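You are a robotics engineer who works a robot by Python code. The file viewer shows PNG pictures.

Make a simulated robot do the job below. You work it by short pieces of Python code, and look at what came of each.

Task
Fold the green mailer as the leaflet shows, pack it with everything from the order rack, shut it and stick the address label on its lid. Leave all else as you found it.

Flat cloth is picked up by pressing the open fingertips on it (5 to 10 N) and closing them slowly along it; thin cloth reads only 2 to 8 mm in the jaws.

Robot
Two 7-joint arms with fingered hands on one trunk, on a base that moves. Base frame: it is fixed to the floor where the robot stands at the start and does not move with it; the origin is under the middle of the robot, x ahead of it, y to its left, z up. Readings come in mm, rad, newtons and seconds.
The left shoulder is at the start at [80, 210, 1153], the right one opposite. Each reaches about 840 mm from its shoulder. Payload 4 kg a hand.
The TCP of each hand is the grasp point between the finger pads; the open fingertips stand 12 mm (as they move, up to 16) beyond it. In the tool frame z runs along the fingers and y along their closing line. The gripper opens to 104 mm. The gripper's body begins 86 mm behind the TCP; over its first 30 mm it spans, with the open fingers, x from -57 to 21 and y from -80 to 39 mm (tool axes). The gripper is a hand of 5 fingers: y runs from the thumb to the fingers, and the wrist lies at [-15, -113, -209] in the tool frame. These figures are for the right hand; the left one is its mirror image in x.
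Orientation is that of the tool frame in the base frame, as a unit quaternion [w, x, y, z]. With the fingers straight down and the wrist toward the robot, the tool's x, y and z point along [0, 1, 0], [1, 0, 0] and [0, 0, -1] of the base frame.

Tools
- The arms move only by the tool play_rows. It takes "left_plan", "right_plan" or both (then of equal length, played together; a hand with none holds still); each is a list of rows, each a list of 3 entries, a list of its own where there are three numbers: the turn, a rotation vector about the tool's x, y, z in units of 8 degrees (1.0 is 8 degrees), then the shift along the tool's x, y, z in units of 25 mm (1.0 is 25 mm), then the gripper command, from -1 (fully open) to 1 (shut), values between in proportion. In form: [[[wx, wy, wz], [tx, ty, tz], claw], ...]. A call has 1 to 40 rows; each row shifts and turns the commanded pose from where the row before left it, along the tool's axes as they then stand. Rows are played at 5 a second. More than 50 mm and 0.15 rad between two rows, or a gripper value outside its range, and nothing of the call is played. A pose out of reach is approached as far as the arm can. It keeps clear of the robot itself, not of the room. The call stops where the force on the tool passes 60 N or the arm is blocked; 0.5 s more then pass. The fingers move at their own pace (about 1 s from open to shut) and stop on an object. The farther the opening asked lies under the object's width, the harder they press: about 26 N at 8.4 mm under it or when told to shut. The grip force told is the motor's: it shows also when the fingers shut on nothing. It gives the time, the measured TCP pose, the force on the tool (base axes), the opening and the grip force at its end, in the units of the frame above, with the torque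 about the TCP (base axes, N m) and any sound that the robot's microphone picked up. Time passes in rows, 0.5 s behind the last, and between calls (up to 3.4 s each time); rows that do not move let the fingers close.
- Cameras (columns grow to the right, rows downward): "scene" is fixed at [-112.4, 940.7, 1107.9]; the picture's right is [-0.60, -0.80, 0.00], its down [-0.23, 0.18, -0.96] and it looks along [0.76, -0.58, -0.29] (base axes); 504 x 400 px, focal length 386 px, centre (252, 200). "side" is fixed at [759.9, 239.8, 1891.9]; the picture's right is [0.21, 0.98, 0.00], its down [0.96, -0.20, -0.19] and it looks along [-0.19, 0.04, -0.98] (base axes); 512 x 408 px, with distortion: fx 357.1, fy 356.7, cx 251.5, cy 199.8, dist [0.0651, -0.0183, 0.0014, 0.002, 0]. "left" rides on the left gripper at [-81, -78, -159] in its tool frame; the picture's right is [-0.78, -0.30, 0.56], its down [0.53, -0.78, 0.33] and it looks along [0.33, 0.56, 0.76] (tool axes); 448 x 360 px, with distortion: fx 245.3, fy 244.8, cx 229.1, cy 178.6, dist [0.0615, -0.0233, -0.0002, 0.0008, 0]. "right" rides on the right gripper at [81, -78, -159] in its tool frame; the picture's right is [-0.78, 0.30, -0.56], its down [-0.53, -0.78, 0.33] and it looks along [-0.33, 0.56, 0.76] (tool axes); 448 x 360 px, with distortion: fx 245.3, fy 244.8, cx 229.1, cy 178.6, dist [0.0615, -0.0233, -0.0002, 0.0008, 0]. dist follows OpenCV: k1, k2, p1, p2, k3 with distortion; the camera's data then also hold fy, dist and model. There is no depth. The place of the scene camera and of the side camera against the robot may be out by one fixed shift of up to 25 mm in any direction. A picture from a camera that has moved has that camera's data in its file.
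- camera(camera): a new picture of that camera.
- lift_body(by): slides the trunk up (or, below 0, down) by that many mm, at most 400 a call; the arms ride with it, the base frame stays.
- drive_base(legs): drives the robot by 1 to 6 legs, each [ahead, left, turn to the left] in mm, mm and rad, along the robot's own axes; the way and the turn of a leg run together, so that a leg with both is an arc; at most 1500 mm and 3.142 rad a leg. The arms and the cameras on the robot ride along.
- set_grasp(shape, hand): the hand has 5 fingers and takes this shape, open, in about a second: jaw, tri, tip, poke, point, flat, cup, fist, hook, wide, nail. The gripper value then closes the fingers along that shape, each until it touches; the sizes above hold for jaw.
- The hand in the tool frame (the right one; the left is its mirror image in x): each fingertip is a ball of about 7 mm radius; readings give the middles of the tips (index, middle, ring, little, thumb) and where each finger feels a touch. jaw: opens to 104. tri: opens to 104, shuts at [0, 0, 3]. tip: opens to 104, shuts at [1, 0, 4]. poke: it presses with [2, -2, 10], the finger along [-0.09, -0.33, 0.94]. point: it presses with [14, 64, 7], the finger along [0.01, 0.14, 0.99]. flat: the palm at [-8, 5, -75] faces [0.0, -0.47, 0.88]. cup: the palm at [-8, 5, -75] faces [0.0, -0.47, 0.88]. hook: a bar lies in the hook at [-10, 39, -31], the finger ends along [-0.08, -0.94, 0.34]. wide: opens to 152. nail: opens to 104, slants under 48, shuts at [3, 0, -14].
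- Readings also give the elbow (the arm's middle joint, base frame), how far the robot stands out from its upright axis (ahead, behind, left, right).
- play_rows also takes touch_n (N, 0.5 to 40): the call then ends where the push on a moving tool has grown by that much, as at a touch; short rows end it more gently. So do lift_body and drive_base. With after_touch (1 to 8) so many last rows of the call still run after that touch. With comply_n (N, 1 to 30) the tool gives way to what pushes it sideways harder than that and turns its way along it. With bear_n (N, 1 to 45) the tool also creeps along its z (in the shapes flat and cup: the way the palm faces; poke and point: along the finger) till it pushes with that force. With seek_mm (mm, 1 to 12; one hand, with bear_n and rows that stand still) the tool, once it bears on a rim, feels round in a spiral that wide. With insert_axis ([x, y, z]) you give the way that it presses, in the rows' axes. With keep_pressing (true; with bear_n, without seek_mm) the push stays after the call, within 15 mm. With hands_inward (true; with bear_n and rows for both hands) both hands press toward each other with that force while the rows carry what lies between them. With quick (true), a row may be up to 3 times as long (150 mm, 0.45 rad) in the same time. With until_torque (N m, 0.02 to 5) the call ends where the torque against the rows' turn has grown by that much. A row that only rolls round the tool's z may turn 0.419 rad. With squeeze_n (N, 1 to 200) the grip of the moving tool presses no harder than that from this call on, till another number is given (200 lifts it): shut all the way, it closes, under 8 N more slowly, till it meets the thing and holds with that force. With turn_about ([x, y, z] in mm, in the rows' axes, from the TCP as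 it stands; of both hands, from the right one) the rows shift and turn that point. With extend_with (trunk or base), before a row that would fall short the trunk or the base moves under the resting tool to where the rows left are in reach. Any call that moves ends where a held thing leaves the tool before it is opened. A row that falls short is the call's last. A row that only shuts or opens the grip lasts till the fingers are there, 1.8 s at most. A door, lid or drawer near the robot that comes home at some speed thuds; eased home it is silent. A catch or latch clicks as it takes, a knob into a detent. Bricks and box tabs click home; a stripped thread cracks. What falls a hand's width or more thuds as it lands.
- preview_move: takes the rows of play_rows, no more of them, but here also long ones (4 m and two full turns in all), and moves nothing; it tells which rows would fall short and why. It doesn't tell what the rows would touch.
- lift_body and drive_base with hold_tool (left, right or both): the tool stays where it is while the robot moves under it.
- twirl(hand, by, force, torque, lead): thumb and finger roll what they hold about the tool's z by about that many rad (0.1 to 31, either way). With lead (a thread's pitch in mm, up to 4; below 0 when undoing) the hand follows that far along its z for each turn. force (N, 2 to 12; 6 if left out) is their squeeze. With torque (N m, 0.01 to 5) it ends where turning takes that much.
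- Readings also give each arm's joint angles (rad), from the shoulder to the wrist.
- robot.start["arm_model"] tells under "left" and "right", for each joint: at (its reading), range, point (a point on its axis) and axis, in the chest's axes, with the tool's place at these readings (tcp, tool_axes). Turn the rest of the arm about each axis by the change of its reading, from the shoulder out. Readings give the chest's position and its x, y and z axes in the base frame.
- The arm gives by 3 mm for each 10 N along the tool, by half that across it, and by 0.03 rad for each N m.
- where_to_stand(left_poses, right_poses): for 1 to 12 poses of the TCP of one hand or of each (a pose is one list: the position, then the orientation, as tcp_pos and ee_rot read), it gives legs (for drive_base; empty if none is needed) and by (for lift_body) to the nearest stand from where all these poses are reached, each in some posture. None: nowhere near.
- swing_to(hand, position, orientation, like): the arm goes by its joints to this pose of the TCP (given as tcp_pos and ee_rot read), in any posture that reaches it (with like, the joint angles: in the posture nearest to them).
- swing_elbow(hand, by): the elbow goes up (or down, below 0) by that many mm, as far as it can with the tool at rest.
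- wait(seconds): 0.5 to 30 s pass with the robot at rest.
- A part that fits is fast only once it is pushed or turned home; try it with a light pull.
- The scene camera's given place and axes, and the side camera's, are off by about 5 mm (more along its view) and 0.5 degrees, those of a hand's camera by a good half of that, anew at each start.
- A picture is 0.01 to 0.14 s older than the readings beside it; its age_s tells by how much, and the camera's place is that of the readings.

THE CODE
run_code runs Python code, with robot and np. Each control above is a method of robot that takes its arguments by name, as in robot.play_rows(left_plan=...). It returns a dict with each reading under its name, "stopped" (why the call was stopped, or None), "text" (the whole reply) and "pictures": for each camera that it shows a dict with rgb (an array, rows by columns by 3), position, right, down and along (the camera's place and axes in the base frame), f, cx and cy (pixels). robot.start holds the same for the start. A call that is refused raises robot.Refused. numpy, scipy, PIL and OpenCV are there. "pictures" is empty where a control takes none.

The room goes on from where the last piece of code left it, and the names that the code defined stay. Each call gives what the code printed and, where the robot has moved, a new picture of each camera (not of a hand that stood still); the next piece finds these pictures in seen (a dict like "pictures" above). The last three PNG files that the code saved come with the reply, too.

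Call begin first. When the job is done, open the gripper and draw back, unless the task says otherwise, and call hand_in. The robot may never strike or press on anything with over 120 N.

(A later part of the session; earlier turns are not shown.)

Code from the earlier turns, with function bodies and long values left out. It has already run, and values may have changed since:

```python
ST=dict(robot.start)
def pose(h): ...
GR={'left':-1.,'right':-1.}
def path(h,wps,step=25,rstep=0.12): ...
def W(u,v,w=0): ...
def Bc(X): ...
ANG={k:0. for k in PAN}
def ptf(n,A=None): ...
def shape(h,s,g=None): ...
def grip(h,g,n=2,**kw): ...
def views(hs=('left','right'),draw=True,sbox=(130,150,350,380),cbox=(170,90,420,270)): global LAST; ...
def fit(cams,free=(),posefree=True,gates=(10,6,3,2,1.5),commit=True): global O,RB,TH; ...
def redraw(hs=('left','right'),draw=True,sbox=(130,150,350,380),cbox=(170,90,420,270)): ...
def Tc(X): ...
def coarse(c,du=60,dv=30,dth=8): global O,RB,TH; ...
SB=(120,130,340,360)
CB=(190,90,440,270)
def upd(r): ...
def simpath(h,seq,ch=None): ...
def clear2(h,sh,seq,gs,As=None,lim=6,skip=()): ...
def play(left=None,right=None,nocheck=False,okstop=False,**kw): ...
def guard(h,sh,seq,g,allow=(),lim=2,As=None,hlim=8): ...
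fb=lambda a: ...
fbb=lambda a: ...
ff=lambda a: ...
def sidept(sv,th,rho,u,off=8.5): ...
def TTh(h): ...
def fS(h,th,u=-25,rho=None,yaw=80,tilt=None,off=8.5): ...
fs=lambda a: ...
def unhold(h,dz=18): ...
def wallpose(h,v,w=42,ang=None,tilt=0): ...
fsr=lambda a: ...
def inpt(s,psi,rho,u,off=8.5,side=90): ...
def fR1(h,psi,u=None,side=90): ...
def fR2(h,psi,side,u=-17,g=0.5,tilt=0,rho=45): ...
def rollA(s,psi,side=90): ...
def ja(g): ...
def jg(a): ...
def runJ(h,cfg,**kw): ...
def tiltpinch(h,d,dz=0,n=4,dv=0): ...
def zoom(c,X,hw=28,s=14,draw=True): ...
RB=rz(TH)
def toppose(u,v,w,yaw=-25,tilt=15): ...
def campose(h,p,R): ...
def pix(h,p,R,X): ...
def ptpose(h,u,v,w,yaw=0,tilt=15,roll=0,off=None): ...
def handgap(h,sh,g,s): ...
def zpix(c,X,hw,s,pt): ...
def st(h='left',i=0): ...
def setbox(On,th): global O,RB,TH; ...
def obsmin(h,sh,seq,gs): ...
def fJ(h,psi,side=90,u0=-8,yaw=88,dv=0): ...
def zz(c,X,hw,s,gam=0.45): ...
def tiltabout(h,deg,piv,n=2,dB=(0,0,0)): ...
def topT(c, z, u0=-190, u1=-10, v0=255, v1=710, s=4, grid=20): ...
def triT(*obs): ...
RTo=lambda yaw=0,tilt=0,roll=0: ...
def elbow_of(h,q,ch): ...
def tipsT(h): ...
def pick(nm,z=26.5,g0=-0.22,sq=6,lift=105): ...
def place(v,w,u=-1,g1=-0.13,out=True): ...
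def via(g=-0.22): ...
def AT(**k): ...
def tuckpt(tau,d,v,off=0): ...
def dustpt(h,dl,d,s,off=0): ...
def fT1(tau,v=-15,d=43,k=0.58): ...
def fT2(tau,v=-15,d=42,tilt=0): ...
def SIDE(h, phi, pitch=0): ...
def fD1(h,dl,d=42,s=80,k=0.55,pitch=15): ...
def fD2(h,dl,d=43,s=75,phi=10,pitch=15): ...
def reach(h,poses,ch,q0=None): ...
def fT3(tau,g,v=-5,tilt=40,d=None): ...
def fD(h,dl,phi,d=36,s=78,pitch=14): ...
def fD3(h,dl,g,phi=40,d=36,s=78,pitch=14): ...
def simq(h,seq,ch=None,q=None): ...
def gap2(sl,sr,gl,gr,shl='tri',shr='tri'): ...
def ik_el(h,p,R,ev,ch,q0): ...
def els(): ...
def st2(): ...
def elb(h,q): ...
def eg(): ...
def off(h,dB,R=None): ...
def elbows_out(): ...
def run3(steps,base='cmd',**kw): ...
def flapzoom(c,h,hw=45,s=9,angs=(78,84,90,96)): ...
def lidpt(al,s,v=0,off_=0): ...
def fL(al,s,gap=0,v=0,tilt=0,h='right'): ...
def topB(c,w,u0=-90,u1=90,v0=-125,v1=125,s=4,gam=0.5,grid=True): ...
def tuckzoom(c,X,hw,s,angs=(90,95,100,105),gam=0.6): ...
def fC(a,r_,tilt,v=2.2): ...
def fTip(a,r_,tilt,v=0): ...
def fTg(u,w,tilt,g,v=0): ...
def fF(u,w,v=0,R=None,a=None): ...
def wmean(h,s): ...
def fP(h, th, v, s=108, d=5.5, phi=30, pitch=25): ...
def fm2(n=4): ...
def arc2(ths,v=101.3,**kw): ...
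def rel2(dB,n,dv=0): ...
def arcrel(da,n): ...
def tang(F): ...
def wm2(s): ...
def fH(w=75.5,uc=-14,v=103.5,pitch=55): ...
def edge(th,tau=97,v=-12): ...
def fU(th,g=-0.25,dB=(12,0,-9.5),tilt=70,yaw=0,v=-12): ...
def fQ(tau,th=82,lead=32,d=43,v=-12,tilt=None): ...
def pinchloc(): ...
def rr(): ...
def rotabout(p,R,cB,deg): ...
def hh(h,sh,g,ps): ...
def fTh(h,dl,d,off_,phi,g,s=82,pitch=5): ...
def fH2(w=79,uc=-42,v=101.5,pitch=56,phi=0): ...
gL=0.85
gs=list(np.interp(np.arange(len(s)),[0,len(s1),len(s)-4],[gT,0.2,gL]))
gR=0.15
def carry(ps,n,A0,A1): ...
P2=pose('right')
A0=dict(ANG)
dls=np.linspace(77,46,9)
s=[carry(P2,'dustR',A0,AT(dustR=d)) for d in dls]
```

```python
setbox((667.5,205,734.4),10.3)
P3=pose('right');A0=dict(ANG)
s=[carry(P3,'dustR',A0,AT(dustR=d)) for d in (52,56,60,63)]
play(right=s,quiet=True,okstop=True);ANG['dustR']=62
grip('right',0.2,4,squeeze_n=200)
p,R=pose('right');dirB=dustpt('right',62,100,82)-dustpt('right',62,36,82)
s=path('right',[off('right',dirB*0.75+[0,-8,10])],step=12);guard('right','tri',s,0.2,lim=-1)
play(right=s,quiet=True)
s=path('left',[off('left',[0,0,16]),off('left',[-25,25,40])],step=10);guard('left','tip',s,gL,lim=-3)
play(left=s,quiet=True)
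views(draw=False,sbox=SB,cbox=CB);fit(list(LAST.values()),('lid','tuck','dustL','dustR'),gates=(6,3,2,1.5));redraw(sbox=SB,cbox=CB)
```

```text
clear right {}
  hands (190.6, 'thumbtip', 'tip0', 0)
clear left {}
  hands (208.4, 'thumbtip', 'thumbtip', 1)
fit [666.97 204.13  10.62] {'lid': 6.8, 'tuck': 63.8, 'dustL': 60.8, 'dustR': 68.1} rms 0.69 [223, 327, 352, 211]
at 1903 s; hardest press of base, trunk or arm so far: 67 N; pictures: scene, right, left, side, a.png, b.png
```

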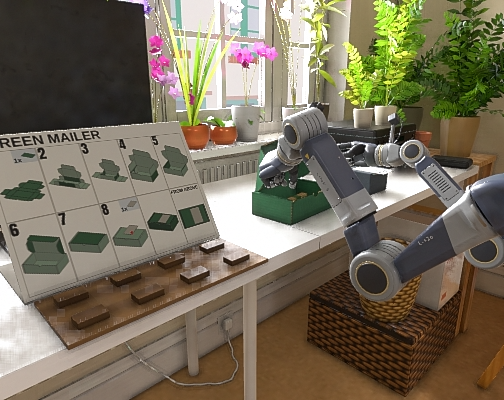

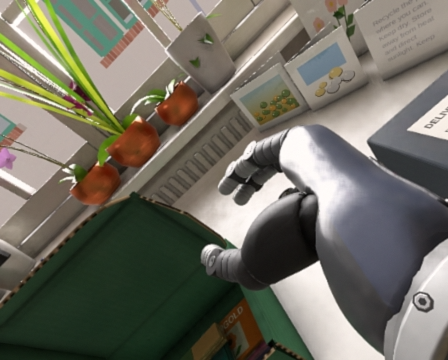

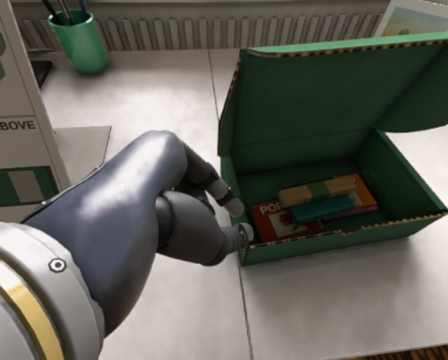

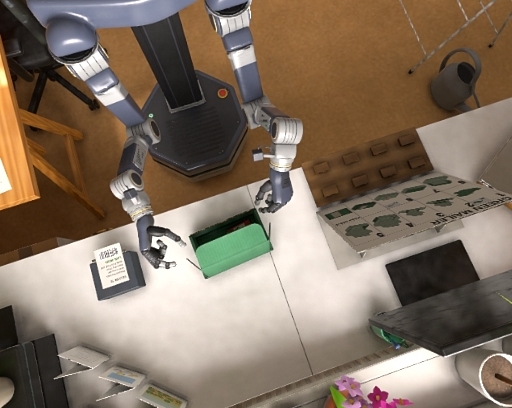

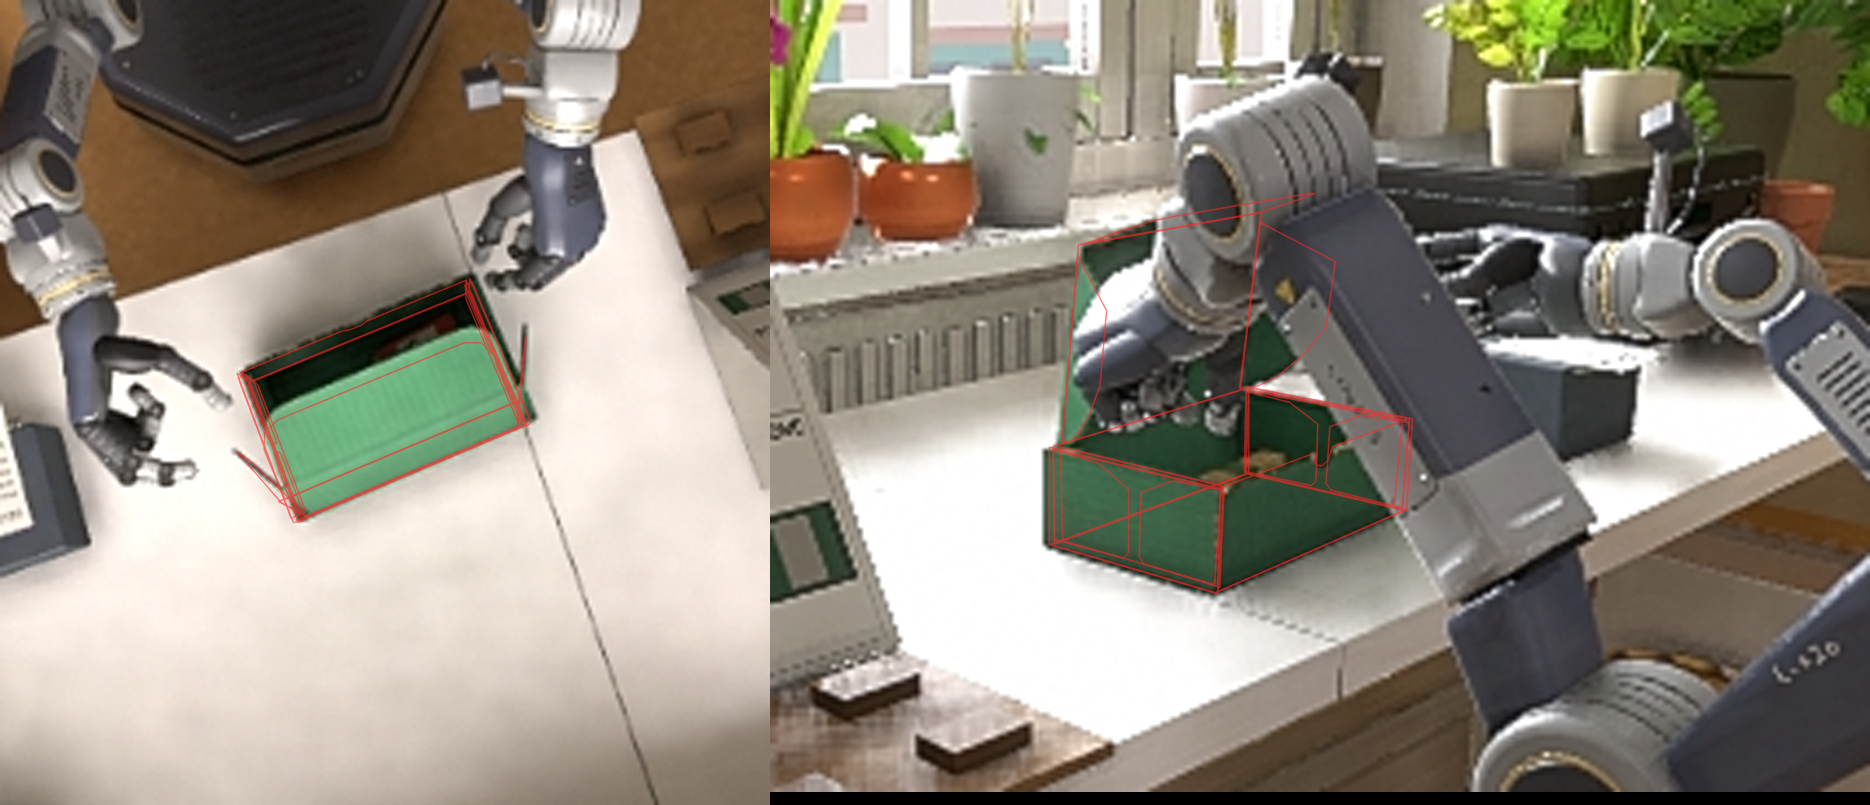

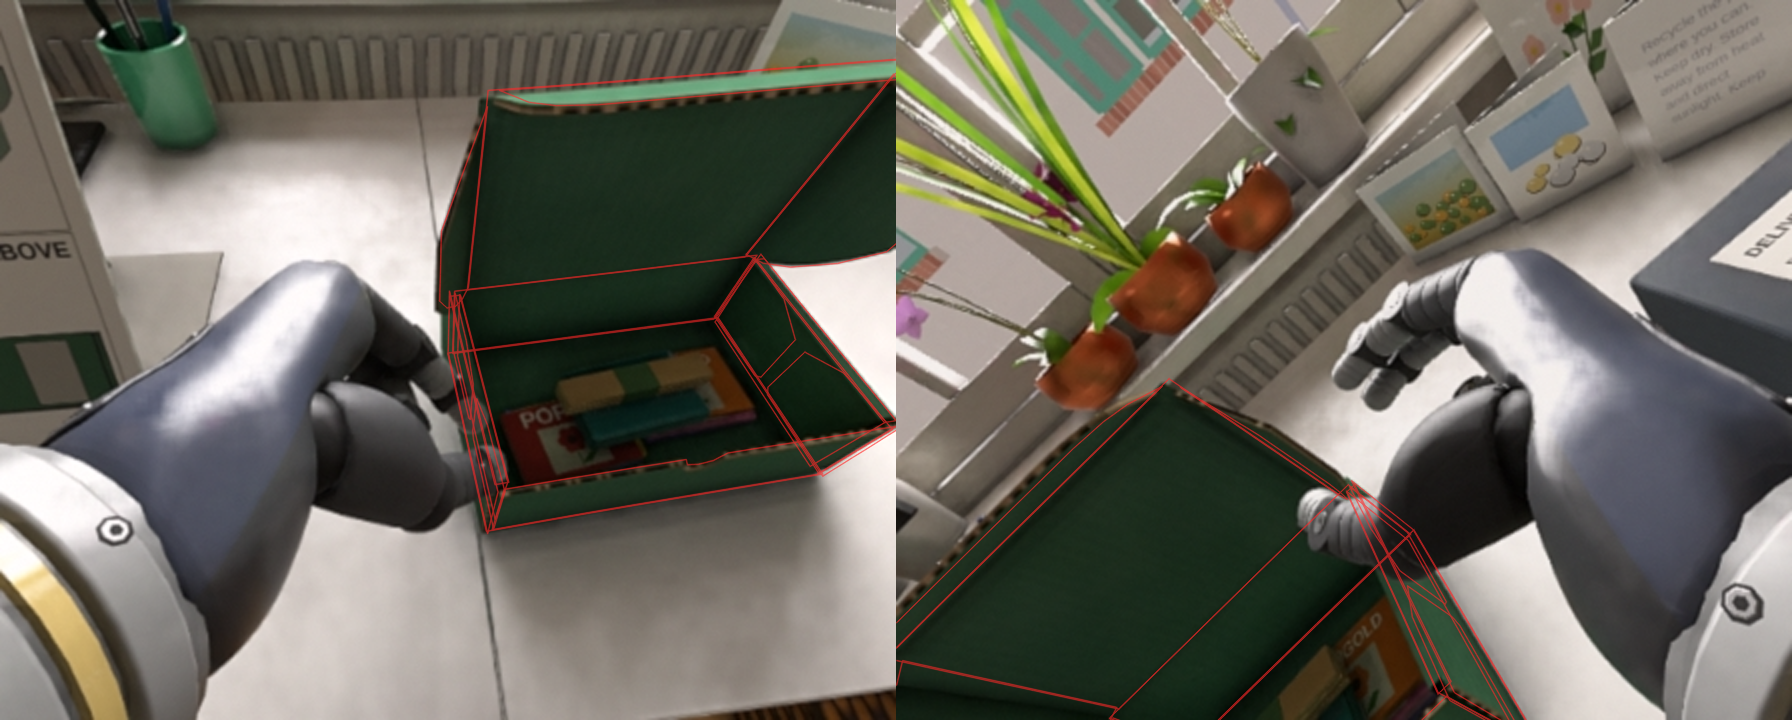

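```python
ANG.update(lid=8.5,tuck=61,dustL=62,dustR=63)
SL=(W(-70,150,160),SIDE('left',30,25));SR=(W(-60,-160,165),SIDE('right',30,25))
for h,S in(('left',SL),('right',SR)):
    s=path(h,[S],step=14,rstep=0.1);sh=ST[h+'_shape'];guard(h,sh,s,GR[h],lim=3);print(simpath(h,s)[:3]);print(clear2(h,'jaw',[S],[-1],lim=25))
```

```text
clear left {}
  hands (232.8, 'thumbtip', 'thumbtip', 0)
(np.float64(-1.3383167611717395), np.float64(0.41826514097697687), np.float64(0.02977685886436451))
{}
clear right {}
  hands (235.9, 'thumbtip', 'thumbtip', 0)
(np.float64(-0.9749862184166216), np.float64(0.620608761982623), np.float64(0.02513340857741345))
{}
at 1903 s; hardest press of base, trunk or arm so far: 67 N; pictures: none, as the robot has not moved
```

```python
print(obsmin('left','jaw',[SL],[-1]),obsmin('right','jaw',[SR],[-1]))
sl=path('left',[SL],step=14,rstep=0.1);sr=path('right',[SR],step=14,rstep=0.1)
play(left=sl,right=sr,quiet=True)
for h in('left','right'): shape(h,'jaw');shape(h,'poke')
print(GR,ST['left_fingertips'],ST['right_fingertips']);eg()
for h in('left','right'):
    ps=[fP(h,82,140,s=92,d=35),fP(h,82,102,s=92,d=35),fP(h,35,102,s=92,d=35)]
    s=path(h,ps,step=10);print(obsmin(h,'poke',s,[-1]*len(s)),simpath(h,s)[:3])
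    print(clear2(h,'poke',[ps[2]],[-1],As=[AT(lid=56,dustL=92,dustR=92)],lim=15))
```

```text
{'table': (119, 'tip3'), 'label': (395, 'thumbtip'), 'rack': (101, 'f3'), 'leaflet': (94, 'f3')} {'table': (124, 'tip3'), 'label': (68, 'f3'), 'rack': (434, 'thumbtip'), 'leaflet': (435, 'thumbtip')}
{'left': -1.0, 'right': -1.0} [[-2.8, 0.6, 2.7], [9.2, -3.8, -46.7], [25.0, -7.2, -55.5], [36.9, -9.1, -61.6], [-5.7, -3.1, -41.7]] [[1.0, 5.9, 5.4], [-9.3, -3.9, -42.5], [-25.0, -7.1, -51.1], [-38.0, -7.8, -56.3], [11.0, 2.6, -39.0]]
elbows [[237.0, 201.0, -251.0], [277.0, -198.0, -229.0]] j6 -1.344 -1.396
 elbow gap 402.0
{'table': (63, 'f3'), 'label': (377, 'tip0'), 'rack': (91, 'palm'), 'leaflet': (64, 'palm')} (np.float64(-1.0301321475247982), np.float64(0.6885980068976536), np.float64(0.19825196894057193))
{('f0', 'dustL'): (13.0, 0), ('tip0', 'dustL'): (0.2, 0)}
{'table': (63, 'f3'), 'label': (63, 'cuff'), 'rack': (390, 'tip0'), 'leaflet': (380, 'tip0')} (np.float64(-1.0941746249212176), np.float64(0.6444196468304519), np.float64(0.14611658524277146))
{('f0', 'dustR'): (13.0, 0), ('tip0', 'dustR'): (0.2, 0)}
at 1910 s; hardest press of base, trunk or arm so far: 67 N; pictures: scene, right, left, side
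```

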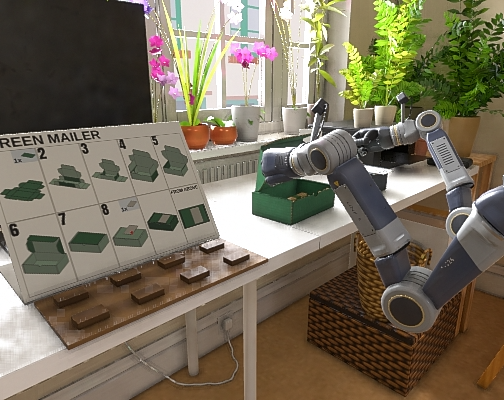

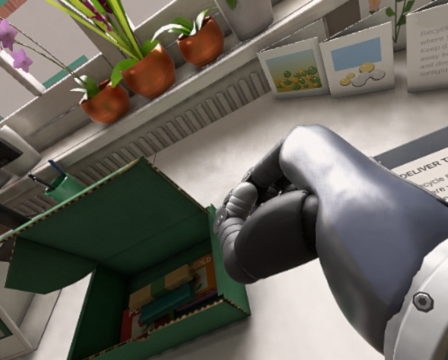

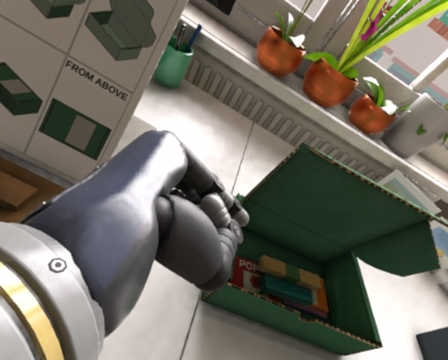

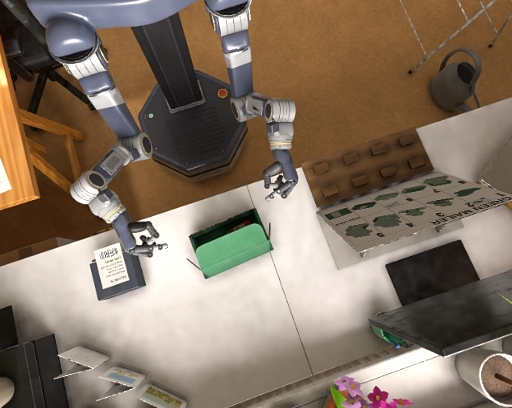

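```python
S_,D_=92,35
sl=path('left',[(W(-25,150,158),SL[1]),fP('left',82,142,s=S_,d=D_)],step=12);sr=path('right',[(W(-25,-152,158),SR[1]),fP('right',82,142,s=S_,d=D_)],step=12)
guard('left','poke',sl,-1,lim=3);guard('right','poke',sr,-1,lim=3)
play(left=sl,right=sr,quiet=True);st2()
views(draw=False,sbox=SB,cbox=CB);fit(list(LAST.values()),('lid','tuck','dustL','dustR'),gates=(6,3,2,1.5));redraw(sbox=SB,cbox=CB)
fit([LAST['left'],LAST['right']],('lid','tuck','dustL','dustR'),gates=(3,2,1.5),commit=False)
fit([LAST['side']],(),gates=(3,2,1.5),commit=False)
```

```text
clear left {}
  hands (289.6, 'tip0', 'tip0', 0)
clear right {}
  hands (284.5, 'tip0', 'tip0', 3)
left [ 16.3 143.9 150.7] [[18.7, 141.1, 152.1], [-10.1, 182.0, 162.2], [-4.1, 172.9, 173.5]] F [-0.5  0.8  0. ] None
right [  17.  -146.4  151.2] [[18.8, -143.2, 151.4], [-9.9, -184.8, 163.1], [-2.4, -174.9, 173.8]] F [ 0.1 -0.8  0.3] None
fit [669.22 208.38  10.04] {'lid': 8.2, 'tuck': 60.4, 'dustL': 81.5, 'dustR': 61.3} rms 0.61 [244, 150, 381, 278]
fit [670.79 208.35   9.02] {'lid': 9.1, 'tuck': 56.7, 'dustL': 88.9, 'dustR': 57.8} rms 0.59 [382, 272]
fit [668.26 208.2   10.34] {} rms 0.53 [257]
at 1913 s; hardest press of base, trunk or arm so far: 67 N; pictures: scene, right, left, side, a.png, b.png
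```

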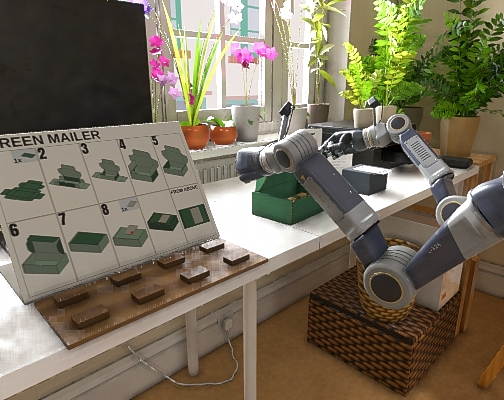

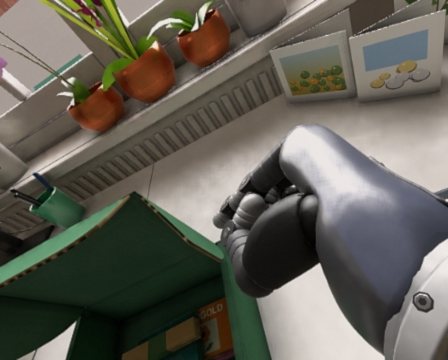

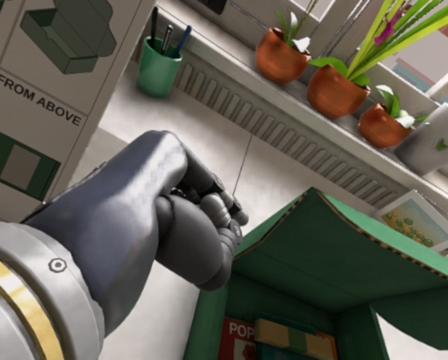

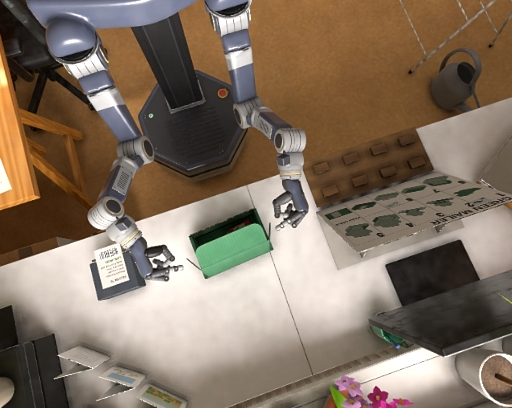

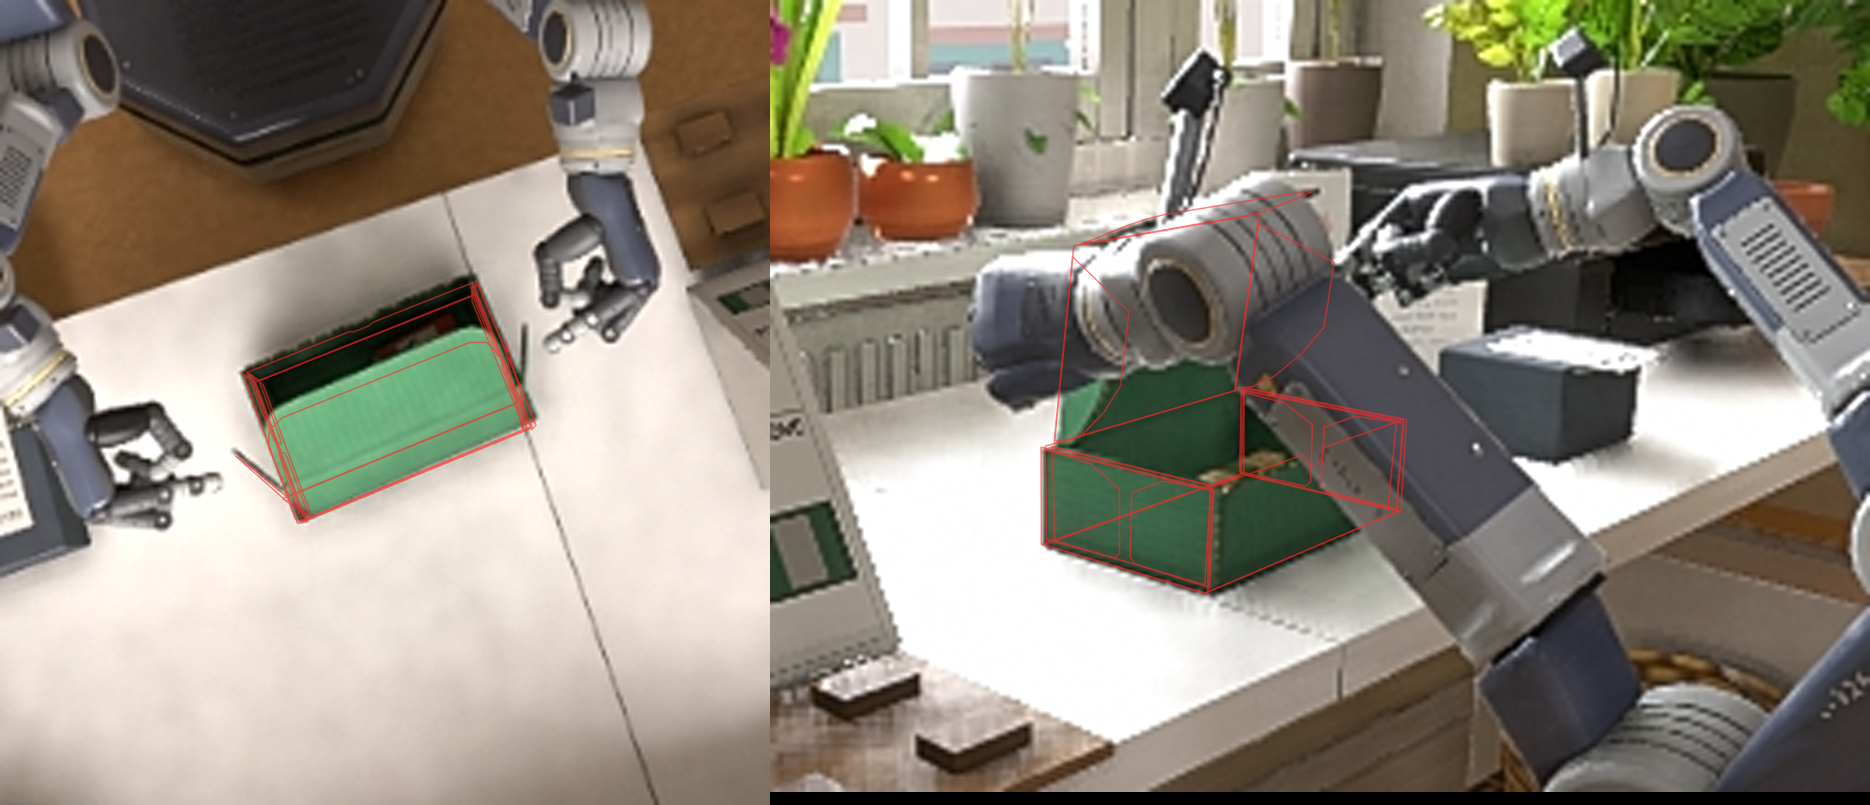

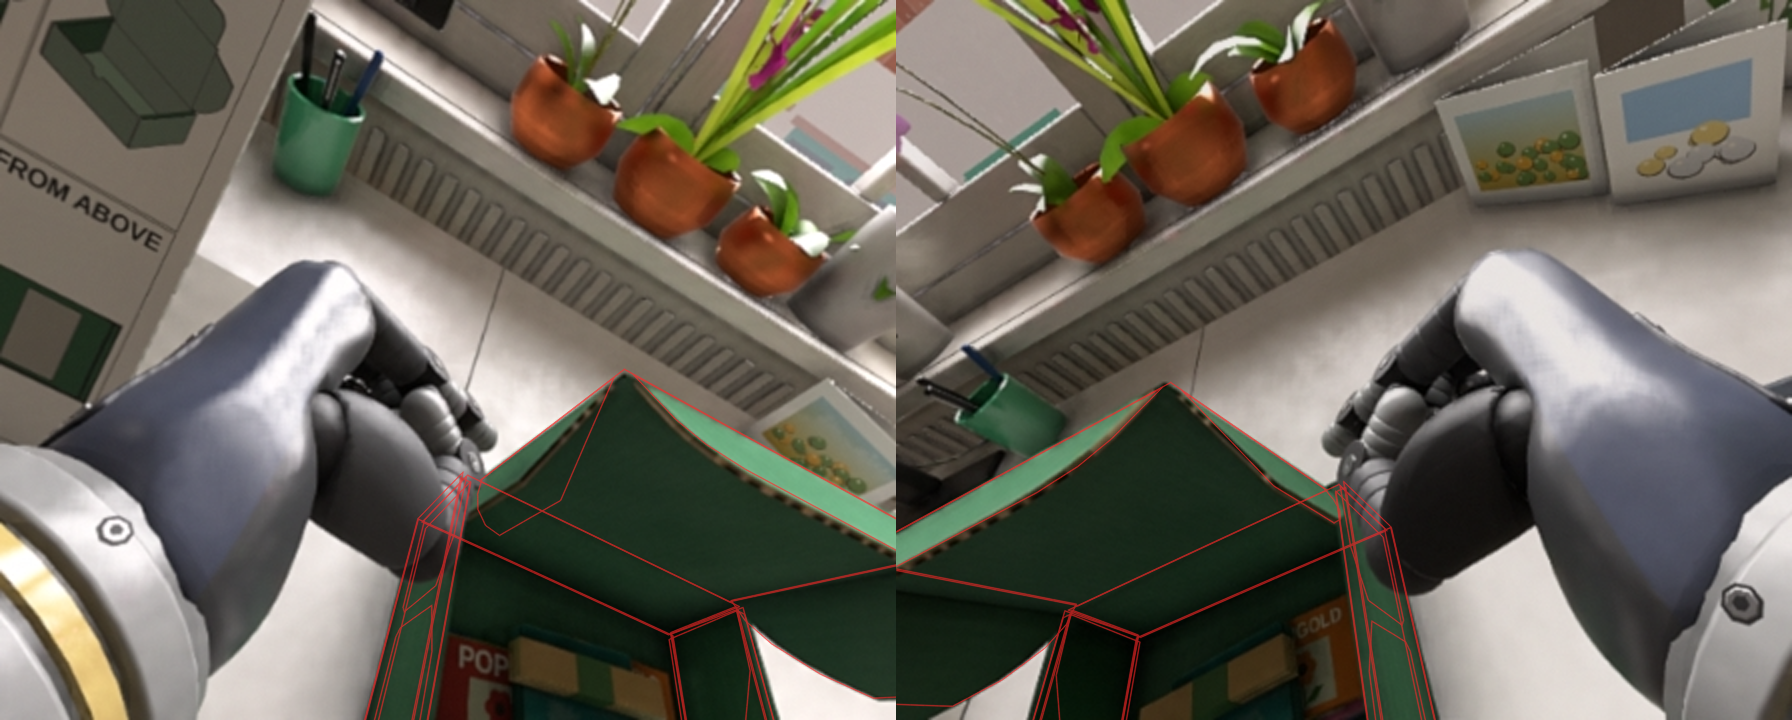

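```python
setbox((667.8,208.2,734.4),10.2);ANG.update(dustL=62,dustR=62,lid=8.8,tuck=58)
def both(f,vs,**kw): return play(left=[f('left',x) for x in vs],right=[f('right',x) for x in vs],quiet=True,**kw)
both(lambda h,v:fP(h,82,v,s=S_,d=D_),[138,134,130,130])
both(lambda h,v:fP(h,82,v,s=S_,d=D_),list(np.linspace(127,105,9)),base='cmd')
print(wm2(1));st2()
ANG.update(dustL=87,dustR=87)
views(draw=False,sbox=SB,cbox=CB);fit(list(LAST.values()),('lid','dustL','dustR'),gates=(4,3,2,1.5));redraw(sbox=SB,cbox=CB)
```

```text
(1916.9, 0.004, [[-0.4, 0.85, 0.2], [0.34, -1.01, -0.17]])
left [ 16.2 110.  152.8] [[18.6, 107.1, 154.2], [-10.2, 148.0, 164.3], [-4.2, 139.0, 175.7]] F [0.3 1.9 0.5] [[-3.5, -2.9, 7.2], None, None, None, None]
right [  15.9 -109.   152.7] [[17.9, -105.7, 153.0], [-11.2, -147.3, 164.7], [-3.7, -137.3, 175.3]] F [-0.  -0.8 -1.2] [[4.2, -3.8, 7.0], None, None, None, None]
fit [665.73 209.41  10.46] {'lid': 7.0, 'dustL': 92.0, 'dustR': 79.3} rms 0.59 [286, 271, 334, 122]
at 1917 s; hardest press of base, trunk or arm so far: 67 N; pictures: scene, right, left, side, a.png, b.png
```

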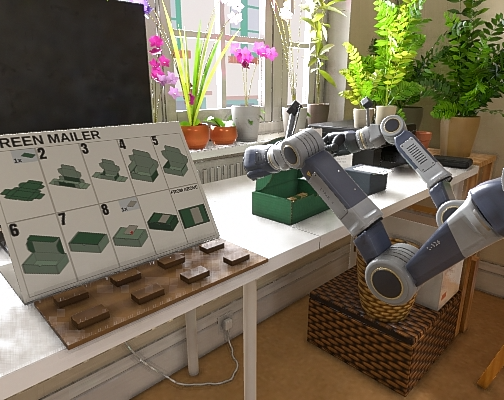

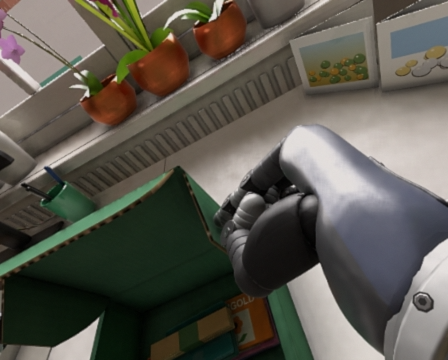

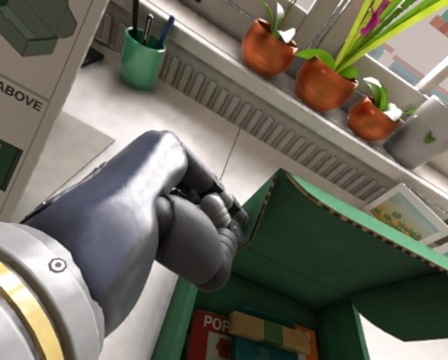

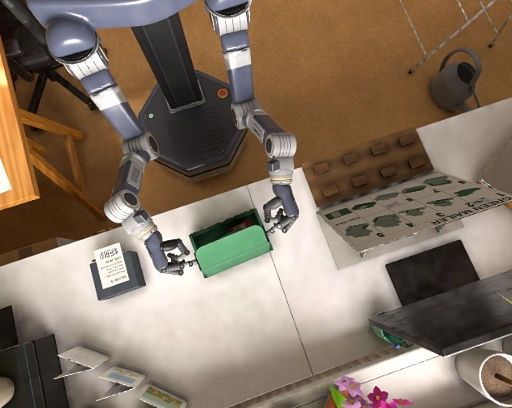

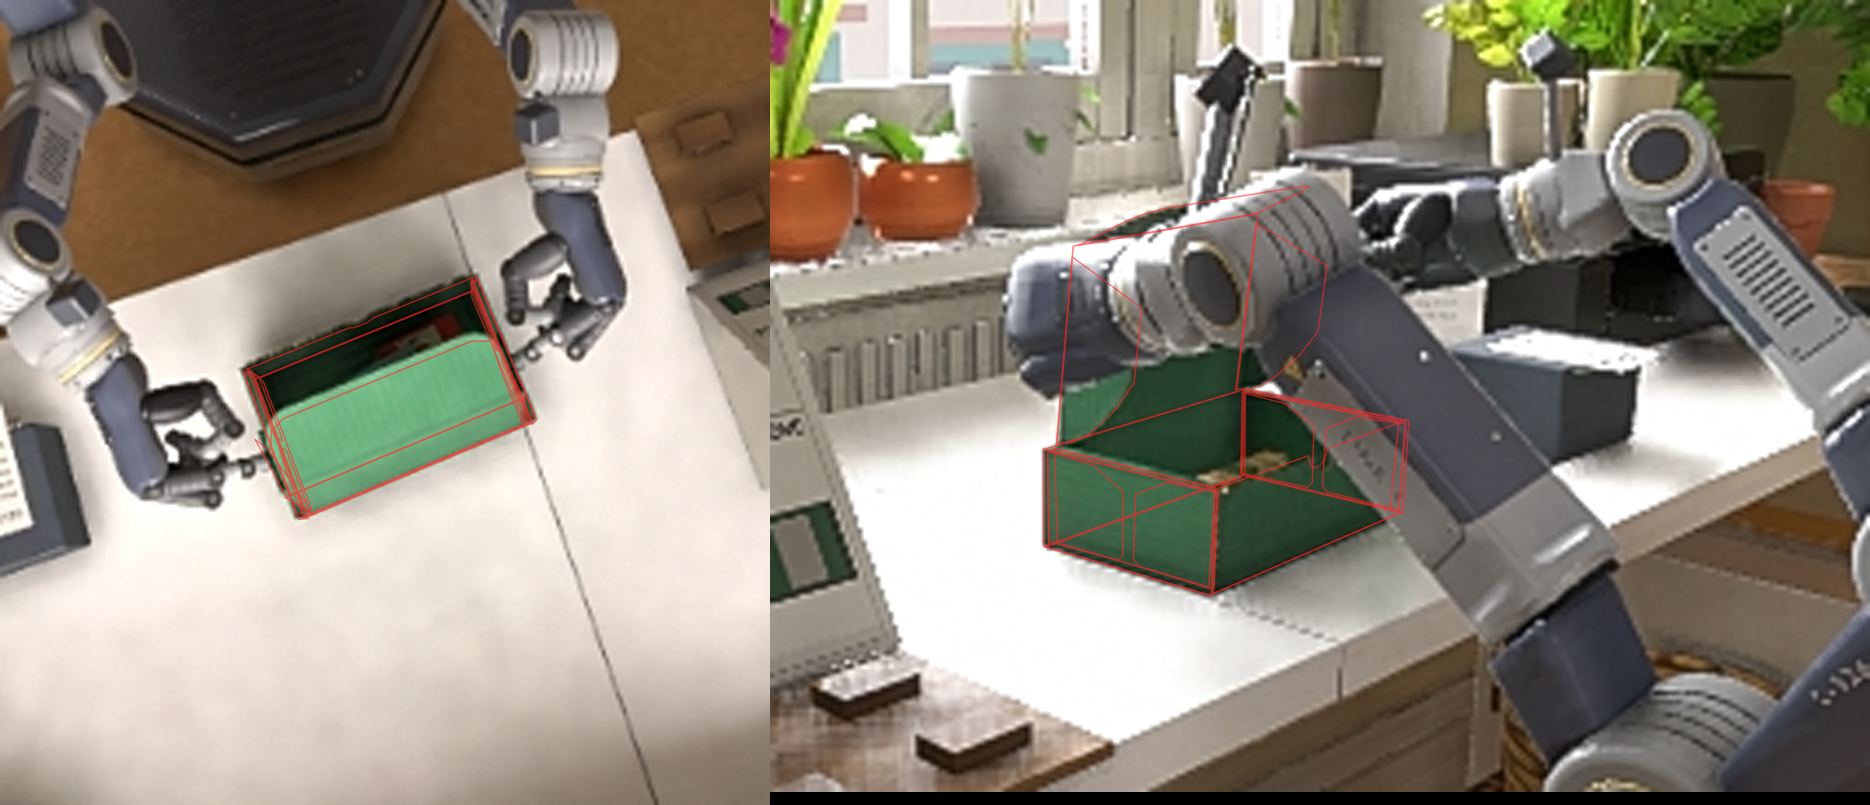

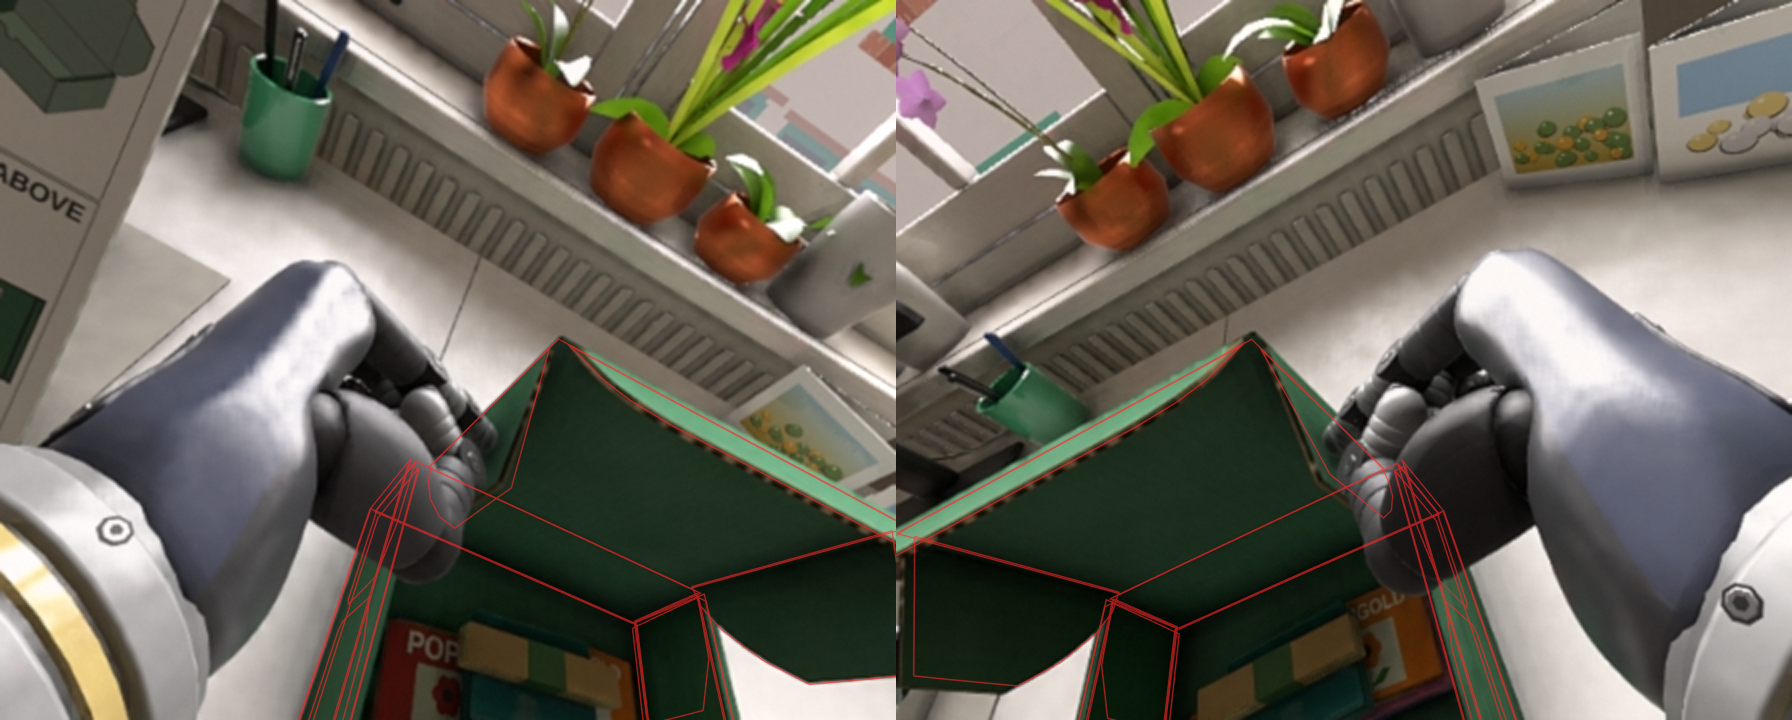

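```python
both(lambda h,v:fP(h,82,v,s=S_,d=D_),[103.5,102,101,101],base='cmd')
print(wm2(1));st2()
both(lambda h,t:fP(h,t,101,s=S_,d=D_),list(np.linspace(80,64,9)),base='cmd')
print(wm2(1));st2()
ANG.update(dustL=91,dustR=91,lid=25)
views(draw=False,sbox=SB,cbox=CB);fit(list(LAST.values()),('lid',),gates=(6,4,3,2,1.5));redraw(sbox=SB,cbox=CB)
```

```text
(1919.2, 0.038, [[-0.23, 1.25, -0.19], [-0.02, -1.55, -0.13]])
left [ 16.5 106.  154. ] [[18.8, 103.0, 154.7], [-9.8, 144.1, 165.5], [-3.8, 135.1, 176.9]] F [-0.1  2.1 -0.2] [[-4.9, -1.2, 7.8], None, None, None, None]
right [  16.2 -104.7  151.4] [[12.4, -100.2, 155.5], [-11.0, -142.9, 163.4], [-3.6, -132.9, 174.0]] F [-0.  -1.7 -0.4] [[6.9, -4.7, 8.5], None, None, None, None]
(1922.6, -0.074, [[0.22, 1.01, 0.49], [-0.06, -1.31, 0.32]])
left [ -8.9 105.9 134.4] [[-7.4, 103.1, 134.6], [-35.2, 144.0, 145.9], [-29.2, 135.0, 157.3]] F [ 0.6 -0.2  0.7] [[-4.0, -2.1, 8.4], None, None, None, None]
right [  -9.  -105.   133.8] [[-15.1, -99.9, 138.7], [-36.3, -143.2, 145.8], [-28.9, -133.2, 156.4]] F [-1.2 -0.6 -0.1] [[6.7, -6.9, 7.8], None, None, None, None]
fit [656.79 208.97  10.06] {'lid': 19.9} rms 0.66 [266, 334, 466, 427]
at 1923 s; hardest press of base, trunk or arm so far: 67 N; pictures: scene, right, left, side, a.png, b.png
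```

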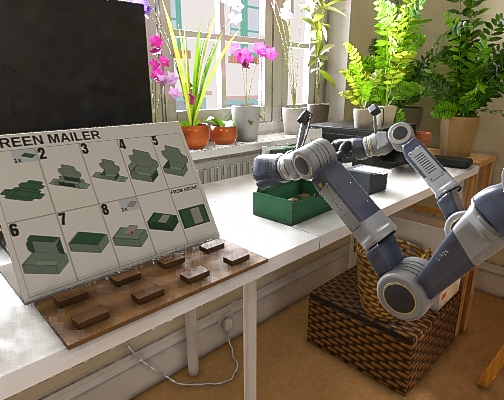

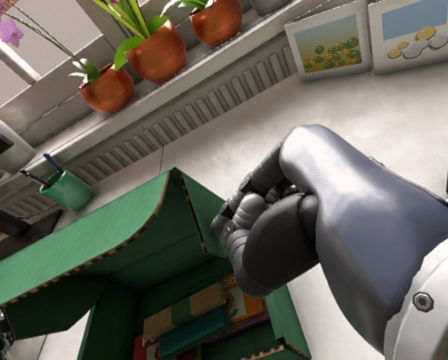

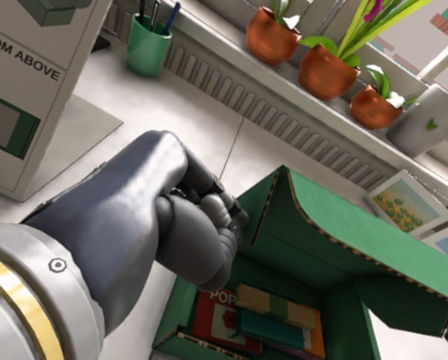

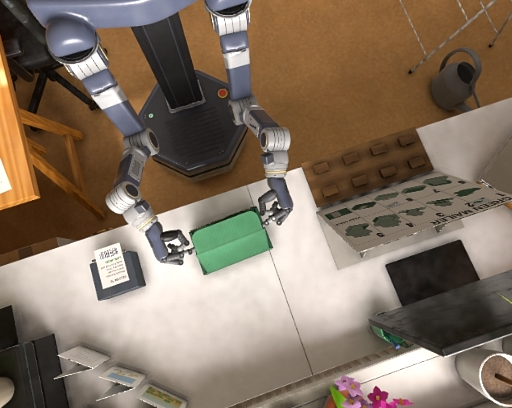

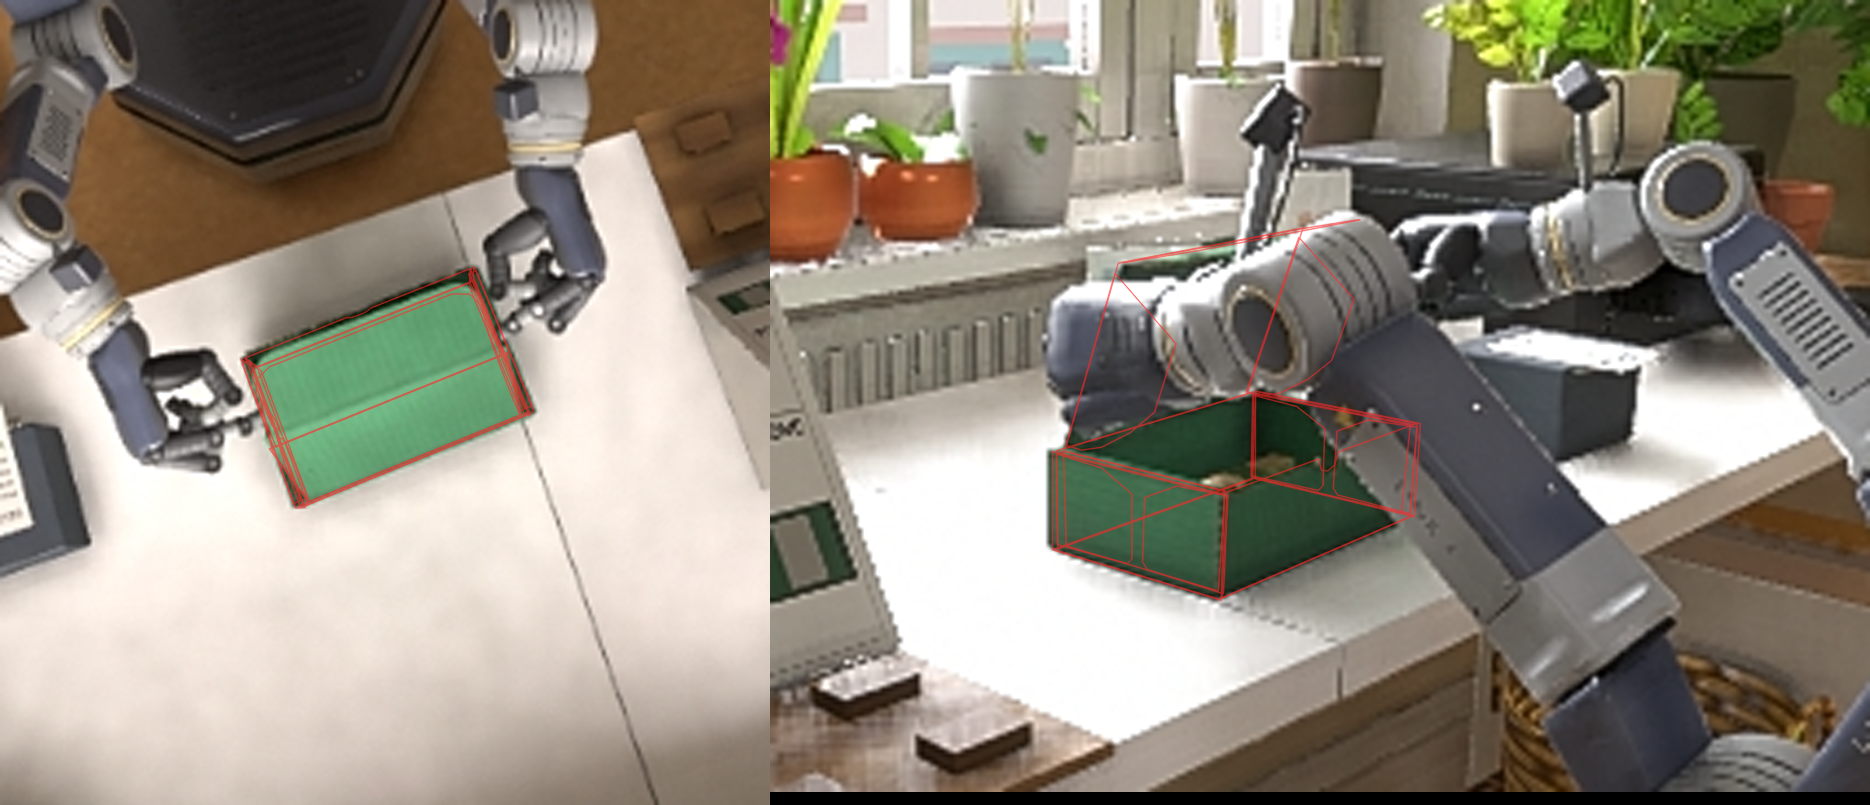

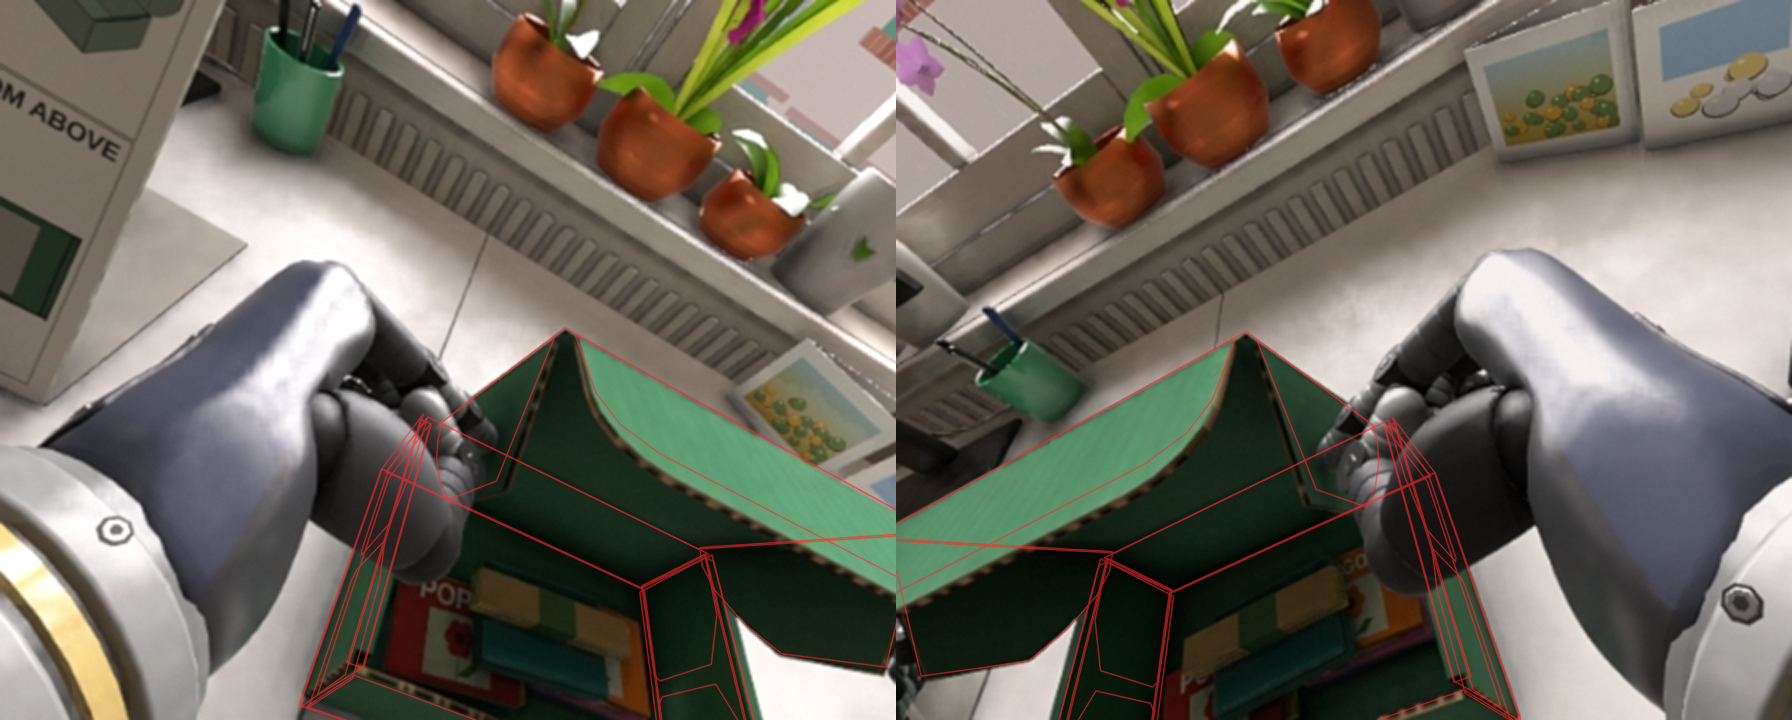

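```python
setbox((656,209.3,734.4),10.1);ANG.update(lid=21,tuck=61,dustL=94,dustR=94)
rel2([-9,0,-20],8);print(wm2(1));st2()
ANG['lid']=33
views(draw=False,sbox=SB,cbox=CB);fit(list(LAST.values()),('lid',),gates=(6,4,3,2,1.5));redraw(sbox=SB,cbox=CB)
```

```text
(1925.6, -0.049, [[0.28, 0.6, 0.22], [-0.01, -0.82, 0.24]])
left [ -9.  104.5 114.1] [[-7.8, 101.5, 114.8], [-35.5, 142.5, 125.6], [-29.5, 133.5, 137.0]] F [ 0.6  0.4 -0.5] [[-4.8, -2.9, 8.3], None, None, None, None]
right [  -5.5 -104.6  115. ] [[-12.9, -99.7, 119.1], [-32.5, -142.9, 127.1], [-25.1, -132.9, 137.7]] F [ 0.8 -0.2 -0.4] [[7.4, -8.6, 7.6], None, None, None, None]
fit [658.55 210.78  12.37] {'lid': 33.6} rms 0.73 [242, 262, 110, 137]
at 1926 s; hardest press of base, trunk or arm so far: 67 N; pictures: scene, right, left, side, a.png, b.png
```

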